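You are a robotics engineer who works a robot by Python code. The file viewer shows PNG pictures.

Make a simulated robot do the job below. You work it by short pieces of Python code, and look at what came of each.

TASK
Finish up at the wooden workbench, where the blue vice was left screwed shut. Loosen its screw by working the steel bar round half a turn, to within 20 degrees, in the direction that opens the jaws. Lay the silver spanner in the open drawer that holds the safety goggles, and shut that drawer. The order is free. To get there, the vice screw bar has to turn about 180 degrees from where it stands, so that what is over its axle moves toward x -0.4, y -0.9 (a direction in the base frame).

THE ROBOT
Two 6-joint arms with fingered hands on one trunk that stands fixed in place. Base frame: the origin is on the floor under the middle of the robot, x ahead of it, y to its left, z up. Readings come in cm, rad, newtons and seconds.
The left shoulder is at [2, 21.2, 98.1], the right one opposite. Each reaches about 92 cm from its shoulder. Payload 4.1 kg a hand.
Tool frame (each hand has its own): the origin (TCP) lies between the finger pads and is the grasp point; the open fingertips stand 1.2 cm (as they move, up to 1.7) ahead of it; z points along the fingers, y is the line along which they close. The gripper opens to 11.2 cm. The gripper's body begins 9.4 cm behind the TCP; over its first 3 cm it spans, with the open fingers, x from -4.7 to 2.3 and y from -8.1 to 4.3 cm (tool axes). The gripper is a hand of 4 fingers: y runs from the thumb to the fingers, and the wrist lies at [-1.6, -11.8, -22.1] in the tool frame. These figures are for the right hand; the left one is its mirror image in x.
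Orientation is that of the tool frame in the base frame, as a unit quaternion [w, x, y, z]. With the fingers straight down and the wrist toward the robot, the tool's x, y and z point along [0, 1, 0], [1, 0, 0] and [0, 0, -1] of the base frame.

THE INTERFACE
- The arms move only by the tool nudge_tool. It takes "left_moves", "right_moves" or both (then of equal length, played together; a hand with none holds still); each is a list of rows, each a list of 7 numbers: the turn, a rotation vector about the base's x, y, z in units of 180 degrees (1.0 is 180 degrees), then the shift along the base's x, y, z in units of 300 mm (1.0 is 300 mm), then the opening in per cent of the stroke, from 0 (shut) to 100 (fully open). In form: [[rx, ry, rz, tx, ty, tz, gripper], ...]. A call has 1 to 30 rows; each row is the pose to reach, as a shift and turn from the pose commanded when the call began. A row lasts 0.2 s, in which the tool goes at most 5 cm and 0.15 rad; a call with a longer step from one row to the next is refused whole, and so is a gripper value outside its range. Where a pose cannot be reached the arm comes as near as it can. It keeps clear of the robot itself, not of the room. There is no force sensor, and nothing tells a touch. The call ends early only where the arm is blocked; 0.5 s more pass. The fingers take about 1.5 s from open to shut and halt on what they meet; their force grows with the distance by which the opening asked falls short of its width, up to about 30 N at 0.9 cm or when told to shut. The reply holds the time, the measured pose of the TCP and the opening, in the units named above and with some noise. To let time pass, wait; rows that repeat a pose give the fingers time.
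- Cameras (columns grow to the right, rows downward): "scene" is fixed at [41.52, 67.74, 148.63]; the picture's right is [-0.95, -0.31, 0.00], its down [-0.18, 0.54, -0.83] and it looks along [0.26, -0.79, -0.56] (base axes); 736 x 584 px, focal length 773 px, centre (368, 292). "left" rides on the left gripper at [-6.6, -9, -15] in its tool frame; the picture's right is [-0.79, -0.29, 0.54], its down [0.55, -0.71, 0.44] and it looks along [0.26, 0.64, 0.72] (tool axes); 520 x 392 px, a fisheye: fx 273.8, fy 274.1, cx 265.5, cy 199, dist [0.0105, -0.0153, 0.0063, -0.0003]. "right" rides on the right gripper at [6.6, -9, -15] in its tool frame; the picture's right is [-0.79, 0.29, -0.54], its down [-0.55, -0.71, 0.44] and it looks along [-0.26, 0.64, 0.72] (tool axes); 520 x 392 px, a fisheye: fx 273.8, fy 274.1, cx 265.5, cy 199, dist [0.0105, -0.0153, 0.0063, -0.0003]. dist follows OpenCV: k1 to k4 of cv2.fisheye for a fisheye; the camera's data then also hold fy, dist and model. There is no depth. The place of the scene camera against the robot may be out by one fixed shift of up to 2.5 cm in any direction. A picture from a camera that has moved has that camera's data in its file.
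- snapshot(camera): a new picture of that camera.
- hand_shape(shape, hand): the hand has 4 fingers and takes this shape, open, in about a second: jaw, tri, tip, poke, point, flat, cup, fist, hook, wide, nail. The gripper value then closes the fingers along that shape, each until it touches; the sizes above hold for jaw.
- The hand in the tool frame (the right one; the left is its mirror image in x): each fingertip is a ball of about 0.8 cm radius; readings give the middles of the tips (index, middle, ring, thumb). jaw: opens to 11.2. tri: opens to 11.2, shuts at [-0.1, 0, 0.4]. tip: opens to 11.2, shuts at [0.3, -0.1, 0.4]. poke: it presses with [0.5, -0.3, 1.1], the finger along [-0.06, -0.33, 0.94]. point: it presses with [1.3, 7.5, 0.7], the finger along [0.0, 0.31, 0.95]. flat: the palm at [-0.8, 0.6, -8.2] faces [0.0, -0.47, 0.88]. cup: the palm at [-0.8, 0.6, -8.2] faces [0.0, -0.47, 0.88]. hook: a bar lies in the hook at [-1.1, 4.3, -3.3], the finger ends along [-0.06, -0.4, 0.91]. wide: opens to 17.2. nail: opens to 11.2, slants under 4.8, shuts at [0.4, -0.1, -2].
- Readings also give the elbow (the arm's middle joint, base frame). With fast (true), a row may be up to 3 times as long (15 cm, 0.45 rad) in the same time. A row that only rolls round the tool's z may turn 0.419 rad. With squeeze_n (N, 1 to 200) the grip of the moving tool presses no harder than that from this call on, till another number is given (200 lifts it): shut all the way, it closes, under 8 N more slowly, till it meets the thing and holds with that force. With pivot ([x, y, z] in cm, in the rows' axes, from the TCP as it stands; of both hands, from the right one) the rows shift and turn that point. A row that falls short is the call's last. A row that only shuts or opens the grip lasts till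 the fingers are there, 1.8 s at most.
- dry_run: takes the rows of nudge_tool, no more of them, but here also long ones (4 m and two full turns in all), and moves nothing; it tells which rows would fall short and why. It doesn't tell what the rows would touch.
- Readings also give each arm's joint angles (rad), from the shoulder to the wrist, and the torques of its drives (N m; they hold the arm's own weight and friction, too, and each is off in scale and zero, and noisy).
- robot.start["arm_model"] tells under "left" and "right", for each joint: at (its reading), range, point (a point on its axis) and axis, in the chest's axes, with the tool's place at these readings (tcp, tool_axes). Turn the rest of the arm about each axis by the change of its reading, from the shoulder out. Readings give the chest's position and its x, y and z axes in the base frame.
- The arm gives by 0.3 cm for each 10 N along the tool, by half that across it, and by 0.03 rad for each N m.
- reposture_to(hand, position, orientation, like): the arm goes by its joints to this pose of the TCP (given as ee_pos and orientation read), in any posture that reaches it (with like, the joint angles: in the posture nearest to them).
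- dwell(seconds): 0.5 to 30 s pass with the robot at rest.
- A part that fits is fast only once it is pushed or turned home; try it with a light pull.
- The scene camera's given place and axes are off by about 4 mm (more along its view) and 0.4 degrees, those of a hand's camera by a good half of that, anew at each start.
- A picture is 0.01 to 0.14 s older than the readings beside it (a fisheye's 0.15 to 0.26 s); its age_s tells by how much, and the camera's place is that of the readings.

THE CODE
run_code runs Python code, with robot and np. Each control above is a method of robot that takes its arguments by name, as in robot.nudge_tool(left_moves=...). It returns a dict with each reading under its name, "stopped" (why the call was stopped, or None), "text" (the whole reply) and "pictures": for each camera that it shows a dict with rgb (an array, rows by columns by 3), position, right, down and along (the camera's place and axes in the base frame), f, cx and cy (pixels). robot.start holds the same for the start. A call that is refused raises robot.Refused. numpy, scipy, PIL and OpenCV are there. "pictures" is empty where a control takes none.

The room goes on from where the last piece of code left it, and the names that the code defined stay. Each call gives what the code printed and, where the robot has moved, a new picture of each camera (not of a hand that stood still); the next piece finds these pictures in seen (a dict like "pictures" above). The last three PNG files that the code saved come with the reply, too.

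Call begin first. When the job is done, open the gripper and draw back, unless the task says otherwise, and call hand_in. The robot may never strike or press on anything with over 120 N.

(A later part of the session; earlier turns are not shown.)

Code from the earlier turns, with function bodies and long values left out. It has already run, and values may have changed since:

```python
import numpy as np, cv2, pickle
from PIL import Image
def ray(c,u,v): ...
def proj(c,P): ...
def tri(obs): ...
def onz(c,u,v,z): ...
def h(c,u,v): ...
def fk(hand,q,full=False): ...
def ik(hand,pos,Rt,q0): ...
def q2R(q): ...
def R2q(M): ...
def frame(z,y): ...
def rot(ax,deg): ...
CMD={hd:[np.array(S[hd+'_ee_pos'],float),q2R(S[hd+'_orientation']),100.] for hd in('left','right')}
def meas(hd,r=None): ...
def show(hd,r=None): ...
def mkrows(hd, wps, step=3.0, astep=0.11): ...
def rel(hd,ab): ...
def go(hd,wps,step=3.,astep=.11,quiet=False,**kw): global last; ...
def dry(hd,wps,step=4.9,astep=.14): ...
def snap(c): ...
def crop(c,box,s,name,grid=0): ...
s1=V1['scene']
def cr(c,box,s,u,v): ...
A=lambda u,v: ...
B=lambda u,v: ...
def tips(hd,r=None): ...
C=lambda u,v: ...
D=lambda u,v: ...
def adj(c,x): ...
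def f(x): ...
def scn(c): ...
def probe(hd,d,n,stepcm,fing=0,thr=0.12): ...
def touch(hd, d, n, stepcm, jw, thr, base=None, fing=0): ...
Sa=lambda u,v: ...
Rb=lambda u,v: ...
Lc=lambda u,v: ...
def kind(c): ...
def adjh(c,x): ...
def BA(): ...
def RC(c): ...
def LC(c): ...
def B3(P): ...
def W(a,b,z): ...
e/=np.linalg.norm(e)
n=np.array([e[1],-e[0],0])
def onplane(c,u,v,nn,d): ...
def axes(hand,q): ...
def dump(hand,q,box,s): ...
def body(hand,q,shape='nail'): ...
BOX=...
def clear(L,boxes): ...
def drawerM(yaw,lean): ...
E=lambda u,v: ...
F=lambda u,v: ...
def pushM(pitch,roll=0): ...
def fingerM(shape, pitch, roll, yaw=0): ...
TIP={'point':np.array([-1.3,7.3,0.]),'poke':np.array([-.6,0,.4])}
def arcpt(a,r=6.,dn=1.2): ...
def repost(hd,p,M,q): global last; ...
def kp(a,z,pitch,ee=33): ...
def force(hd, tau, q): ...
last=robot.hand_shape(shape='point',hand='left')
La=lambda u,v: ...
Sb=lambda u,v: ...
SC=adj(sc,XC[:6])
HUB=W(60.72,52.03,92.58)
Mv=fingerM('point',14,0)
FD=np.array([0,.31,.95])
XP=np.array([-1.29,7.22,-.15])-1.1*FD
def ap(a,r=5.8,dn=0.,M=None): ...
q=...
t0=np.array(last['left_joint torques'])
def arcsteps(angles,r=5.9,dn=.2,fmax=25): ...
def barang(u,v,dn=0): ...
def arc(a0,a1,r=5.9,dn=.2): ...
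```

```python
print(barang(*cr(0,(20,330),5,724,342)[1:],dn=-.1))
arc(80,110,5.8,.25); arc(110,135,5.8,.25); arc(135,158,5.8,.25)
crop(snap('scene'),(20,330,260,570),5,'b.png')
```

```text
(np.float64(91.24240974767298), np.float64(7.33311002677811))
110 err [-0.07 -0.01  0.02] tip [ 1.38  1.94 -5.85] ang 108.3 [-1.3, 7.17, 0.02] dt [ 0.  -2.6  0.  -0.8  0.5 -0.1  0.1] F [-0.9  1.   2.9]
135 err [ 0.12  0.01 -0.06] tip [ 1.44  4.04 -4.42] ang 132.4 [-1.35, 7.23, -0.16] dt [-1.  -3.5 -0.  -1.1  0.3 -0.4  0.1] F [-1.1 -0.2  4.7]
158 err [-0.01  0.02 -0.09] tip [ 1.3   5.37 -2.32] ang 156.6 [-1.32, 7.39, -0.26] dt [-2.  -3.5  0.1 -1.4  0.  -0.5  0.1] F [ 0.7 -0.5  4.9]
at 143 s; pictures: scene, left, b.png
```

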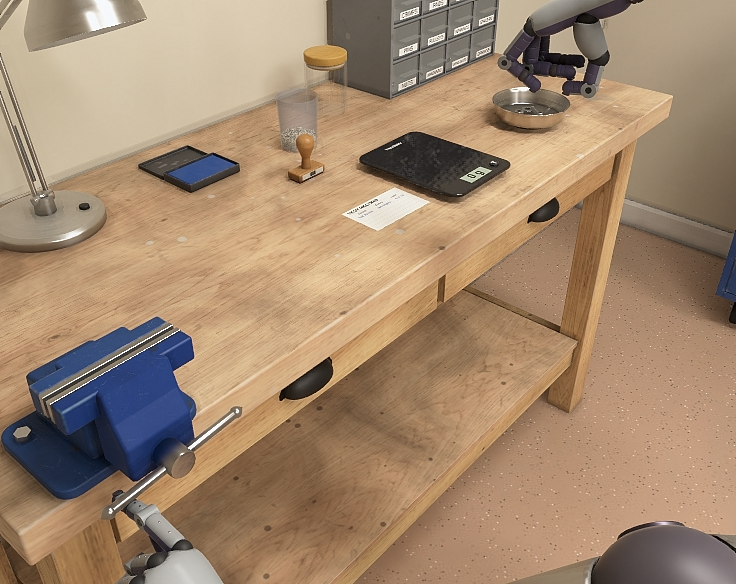

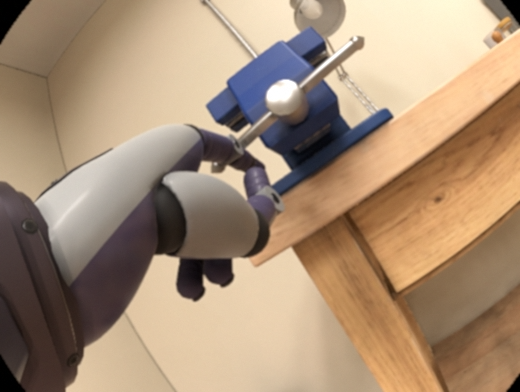

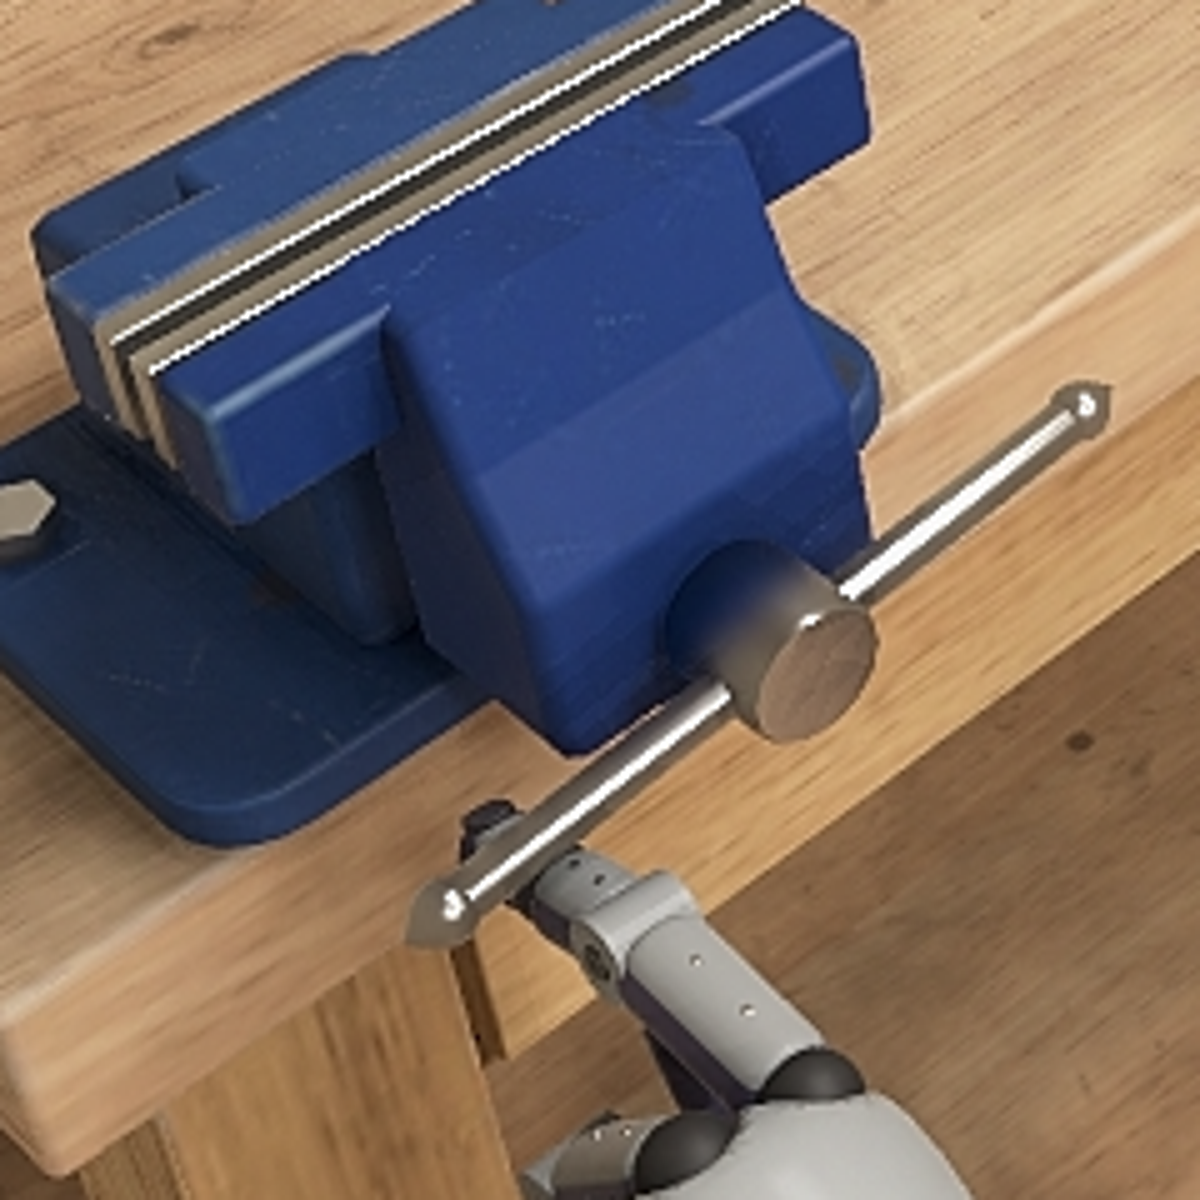

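```python
def barang2(uv1,uv2,dn=-.2):
    P=B3(onplane(SC,*uv1,n,60.72+dn)-onplane(SC,*uv2,n,60.72+dn)); return np.degrees(np.arctan2(P[2],P[1]))%360,np.hypot(P[1],P[2])
ang,ln=barang2(cr(0,(20,330),5,1081,409)[1:],cr(0,(20,330),5,442,913)[1:]); print(ang,ln)
da=float(np.clip(180-ang,0,10))
arc(158,158+da,5.8,.25)
go('left',[ap(146,5.8,.25)],step=.5,quiet=True)
go('left',[ap(146,5.8,-7)],step=1.2,quiet=True)
go('left',[(W(48,60,99)-Mv@TIP['point'],Mv,None)],step=2)
last=robot.dwell(seconds=2)
V14={'scene':snap('scene'),'left':snap('left')}
crop(V14['scene'],(0,300,260,584),4,'b.png'); crop(V14['left'],(280,80,460,260),6,'a.png')
```

```text
174.85597081986722 15.114274934863264
163.14402918013278 err [0.02 0.03 0.19] tip [ 1.41  5.49 -1.79] ang 161.9 [-1.37, 7.23, -0.07] dt [-0.6 -3.4  0.  -1.   0.3 -0.1  0.1] F [-1.4  0.1  4.2]
left pos [64.21 40.01 92.79] err [-0.052  0.15   0.029] rerr deg [ 0.029  0.134 -0.019] gap 10.54 
  q [0.572, 0.702, 0.0, 1.892, -1.065, -1.227, 0.152] tau [-5.18, -19.16, 0.23, -5.0, -0.3, -1.59, 0.08] stopped None
at 151 s; pictures: scene, left, b.png, a.png
```

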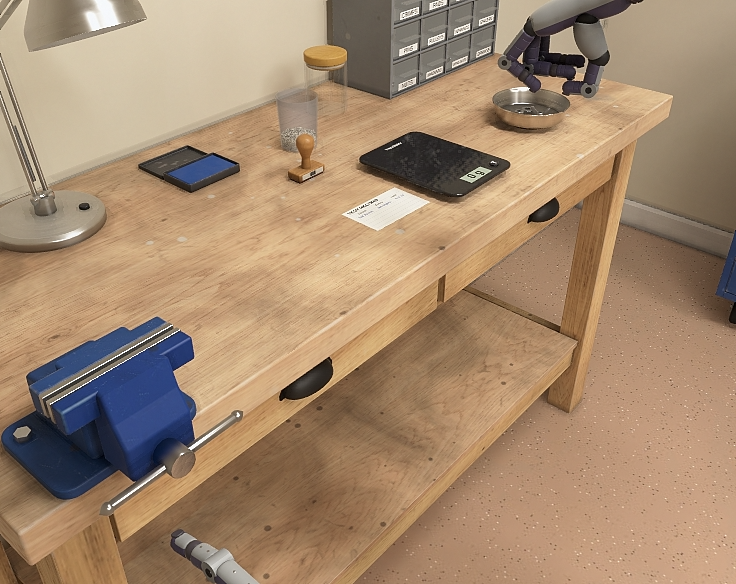

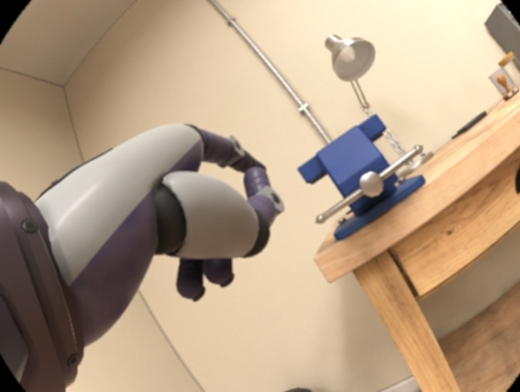

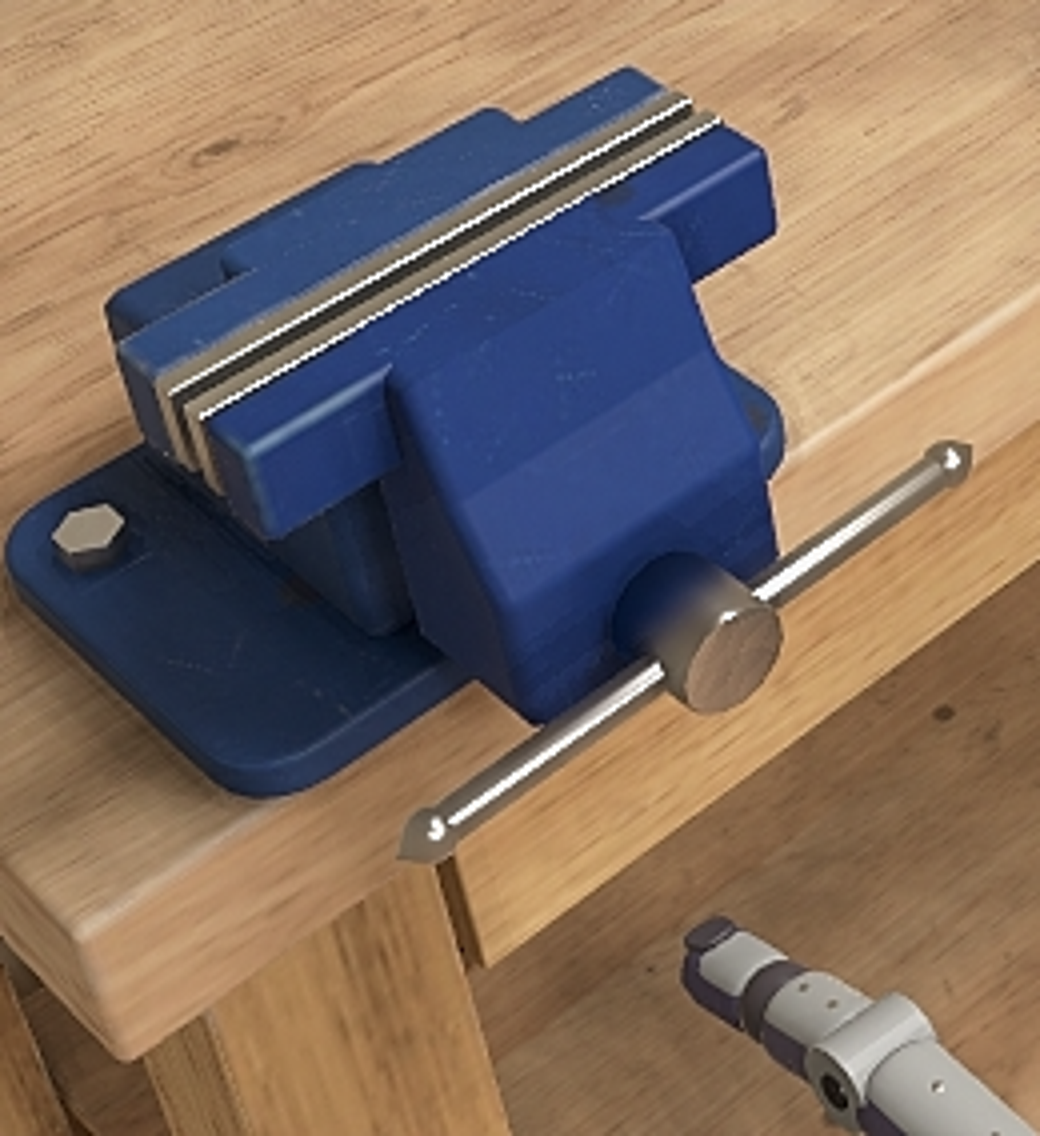

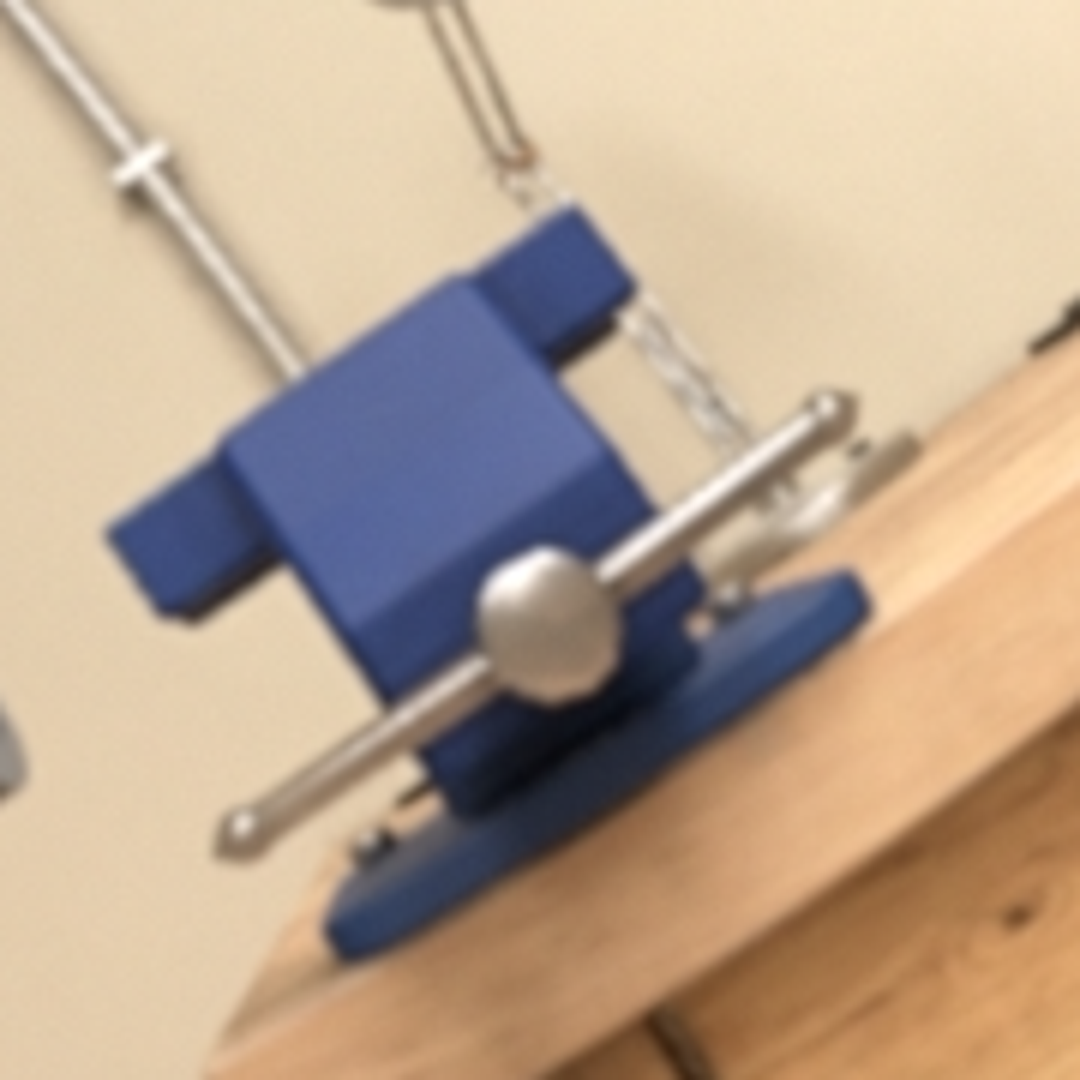

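```python
print('scene',barang2(Sb(948,462)[1:],Sb(426,834)[1:]))
l14=LC(V14['left']); P=B3(onplane(*cr(l14,(280,80),6,826,417),n,60.5)-onplane(*cr(l14,(280,80),6,242,832),n,60.5)); print('left cam',np.degrees(np.arctan2(P[2],P[1]))%360)
go('left',[(CMD['left'][0]+W(-7,0,6),None,None)],step=2.5)
last=robot.hand_shape(shape='jaw',hand='left'); last=robot.hand_shape(shape='jaw',hand='right')
go('right',[(None,None,100)],quiet=True,squeeze_n=200)
last=robot.dwell(seconds=2); print(last['text'])
sF=snap('scene')
d=np.abs(sF['rgb'].astype(int)-s1['rgb'].astype(int)).max(2); Image.fromarray(np.clip(d*4,0,255).astype('uint8')).save('c.png')
print('fronts',B3(onz(SC,*cr(0,(380,230),7,398,548)[1:],70.95)),B3(onz(SC,*cr(0,(380,230),7,450,508)[1:],70.95)))
crop(sF,(380,230,520,340),6,'a.png')
```

```text
scene (np.float64(179.15735730804516), np.float64(15.163714481109364))
left cam 178.99544616159432
left pos [57.7  42.46 98.53] err [-0.088 -0.063 -0.231] rerr deg [0.085 0.051 0.027] gap 10.54 
  q [0.674, 0.492, 0.0, 2.051, -1.171, -1.253, 0.225] tau [-3.95, -17.32, 0.28, -5.02, -0.13, -1.43, 0.07] stopped None
t: 156.6
left_ee_pos: [57.71, 42.5, 98.51]
left_orientation: [0.402, 0.727, 0.487, 0.27]
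left_finger_gap: 11.16
left_shape: jaw
left_fingertips: [[-1.19, 6.31, 0.42], [1.16, 6.4, 0.4], [3.44, 6.38, -0.12], [-0.03, -6.53, 0.16]]
left_joint angles: [0.674, 0.492, 0.0, 2.047, -1.175, -1.255, 0.227]
left_joint torques: [-4.5, -17.51, 0.28, -4.76, -0.06, -1.48, 0.02]
left_elbow: [18.28, 44.07, 122.74]
right_ee_pos: [50.07, -26.81, 112.0]
right_orientation: [0.002, 0.765, 0.644, 0.001]
right_finger_gap: 10.76
right_shape: jaw
right_fingertips: [[1.17, 6.29, 0.37], [-1.03, 6.39, 0.39], [-3.41, 6.41, 0.08], [-0.02, -6.46, 0.18]]
right_joint angles: [-0.325, 0.101, 0.0, 1.782, -0.785, 0.873, 0.78]
right_joint torques: [-4.2, -8.94, 0.26, -7.6, -1.37, -0.63, 0.04]
right_elbow: [8.66, -31.93, 133.52]
chest position: [-0.06, 0.03, 98.08]
chest axes: [[1.0, 0.0, 0.0], [0.0, 1.0, 0.0], [0.0, 0.0, 1.0]]
fronts [73.364 -8.804 70.95 ] [ 73.401 -10.977  70.95 ]
at 157 s; pictures: scene, right, left, c.png, a.png
```

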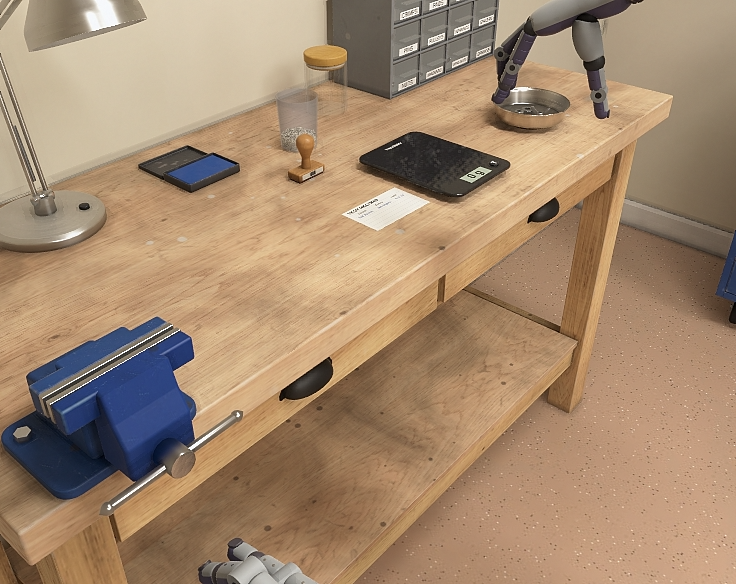

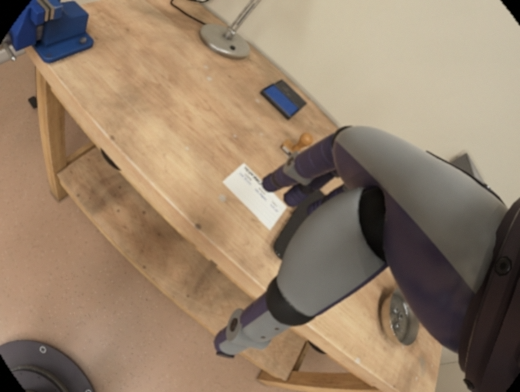

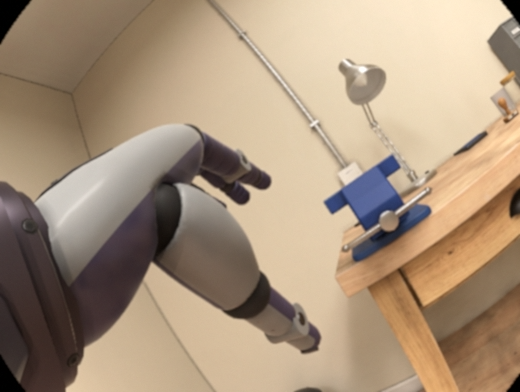

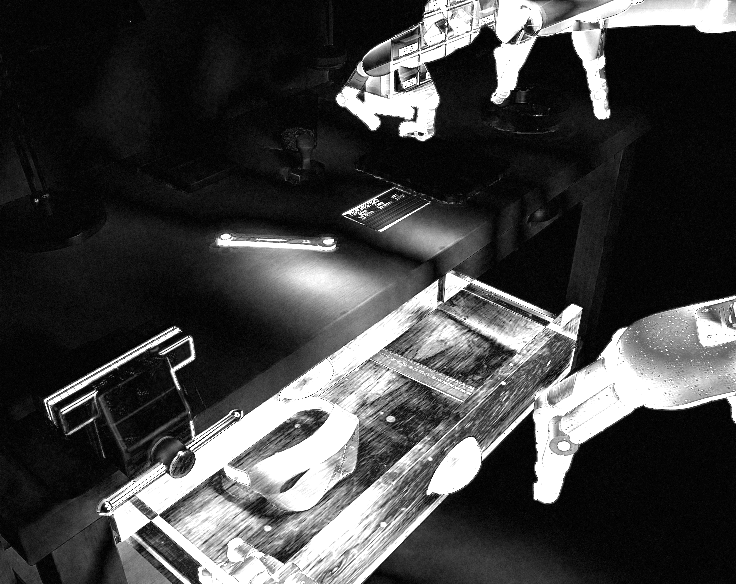

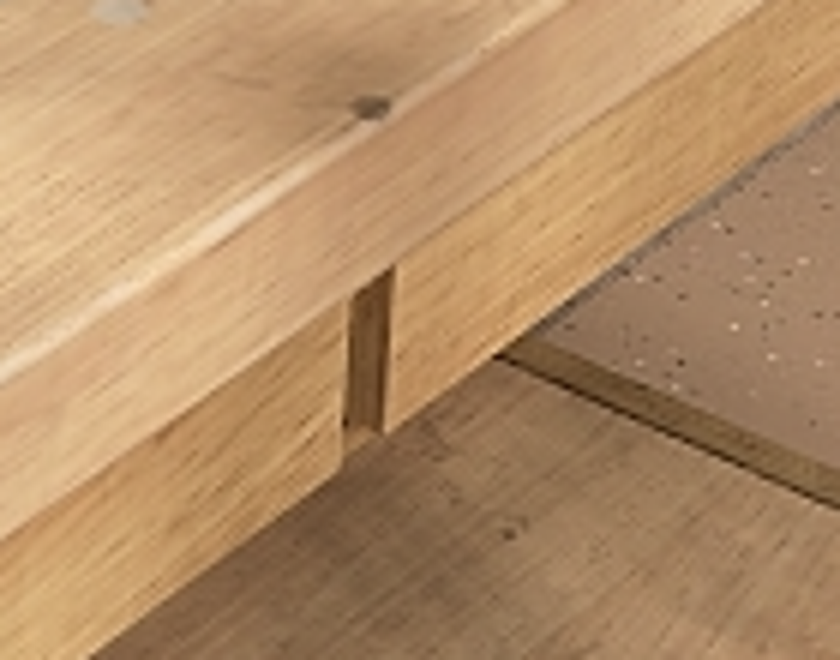

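Request:
hand_in()

```text
Handed in.
```

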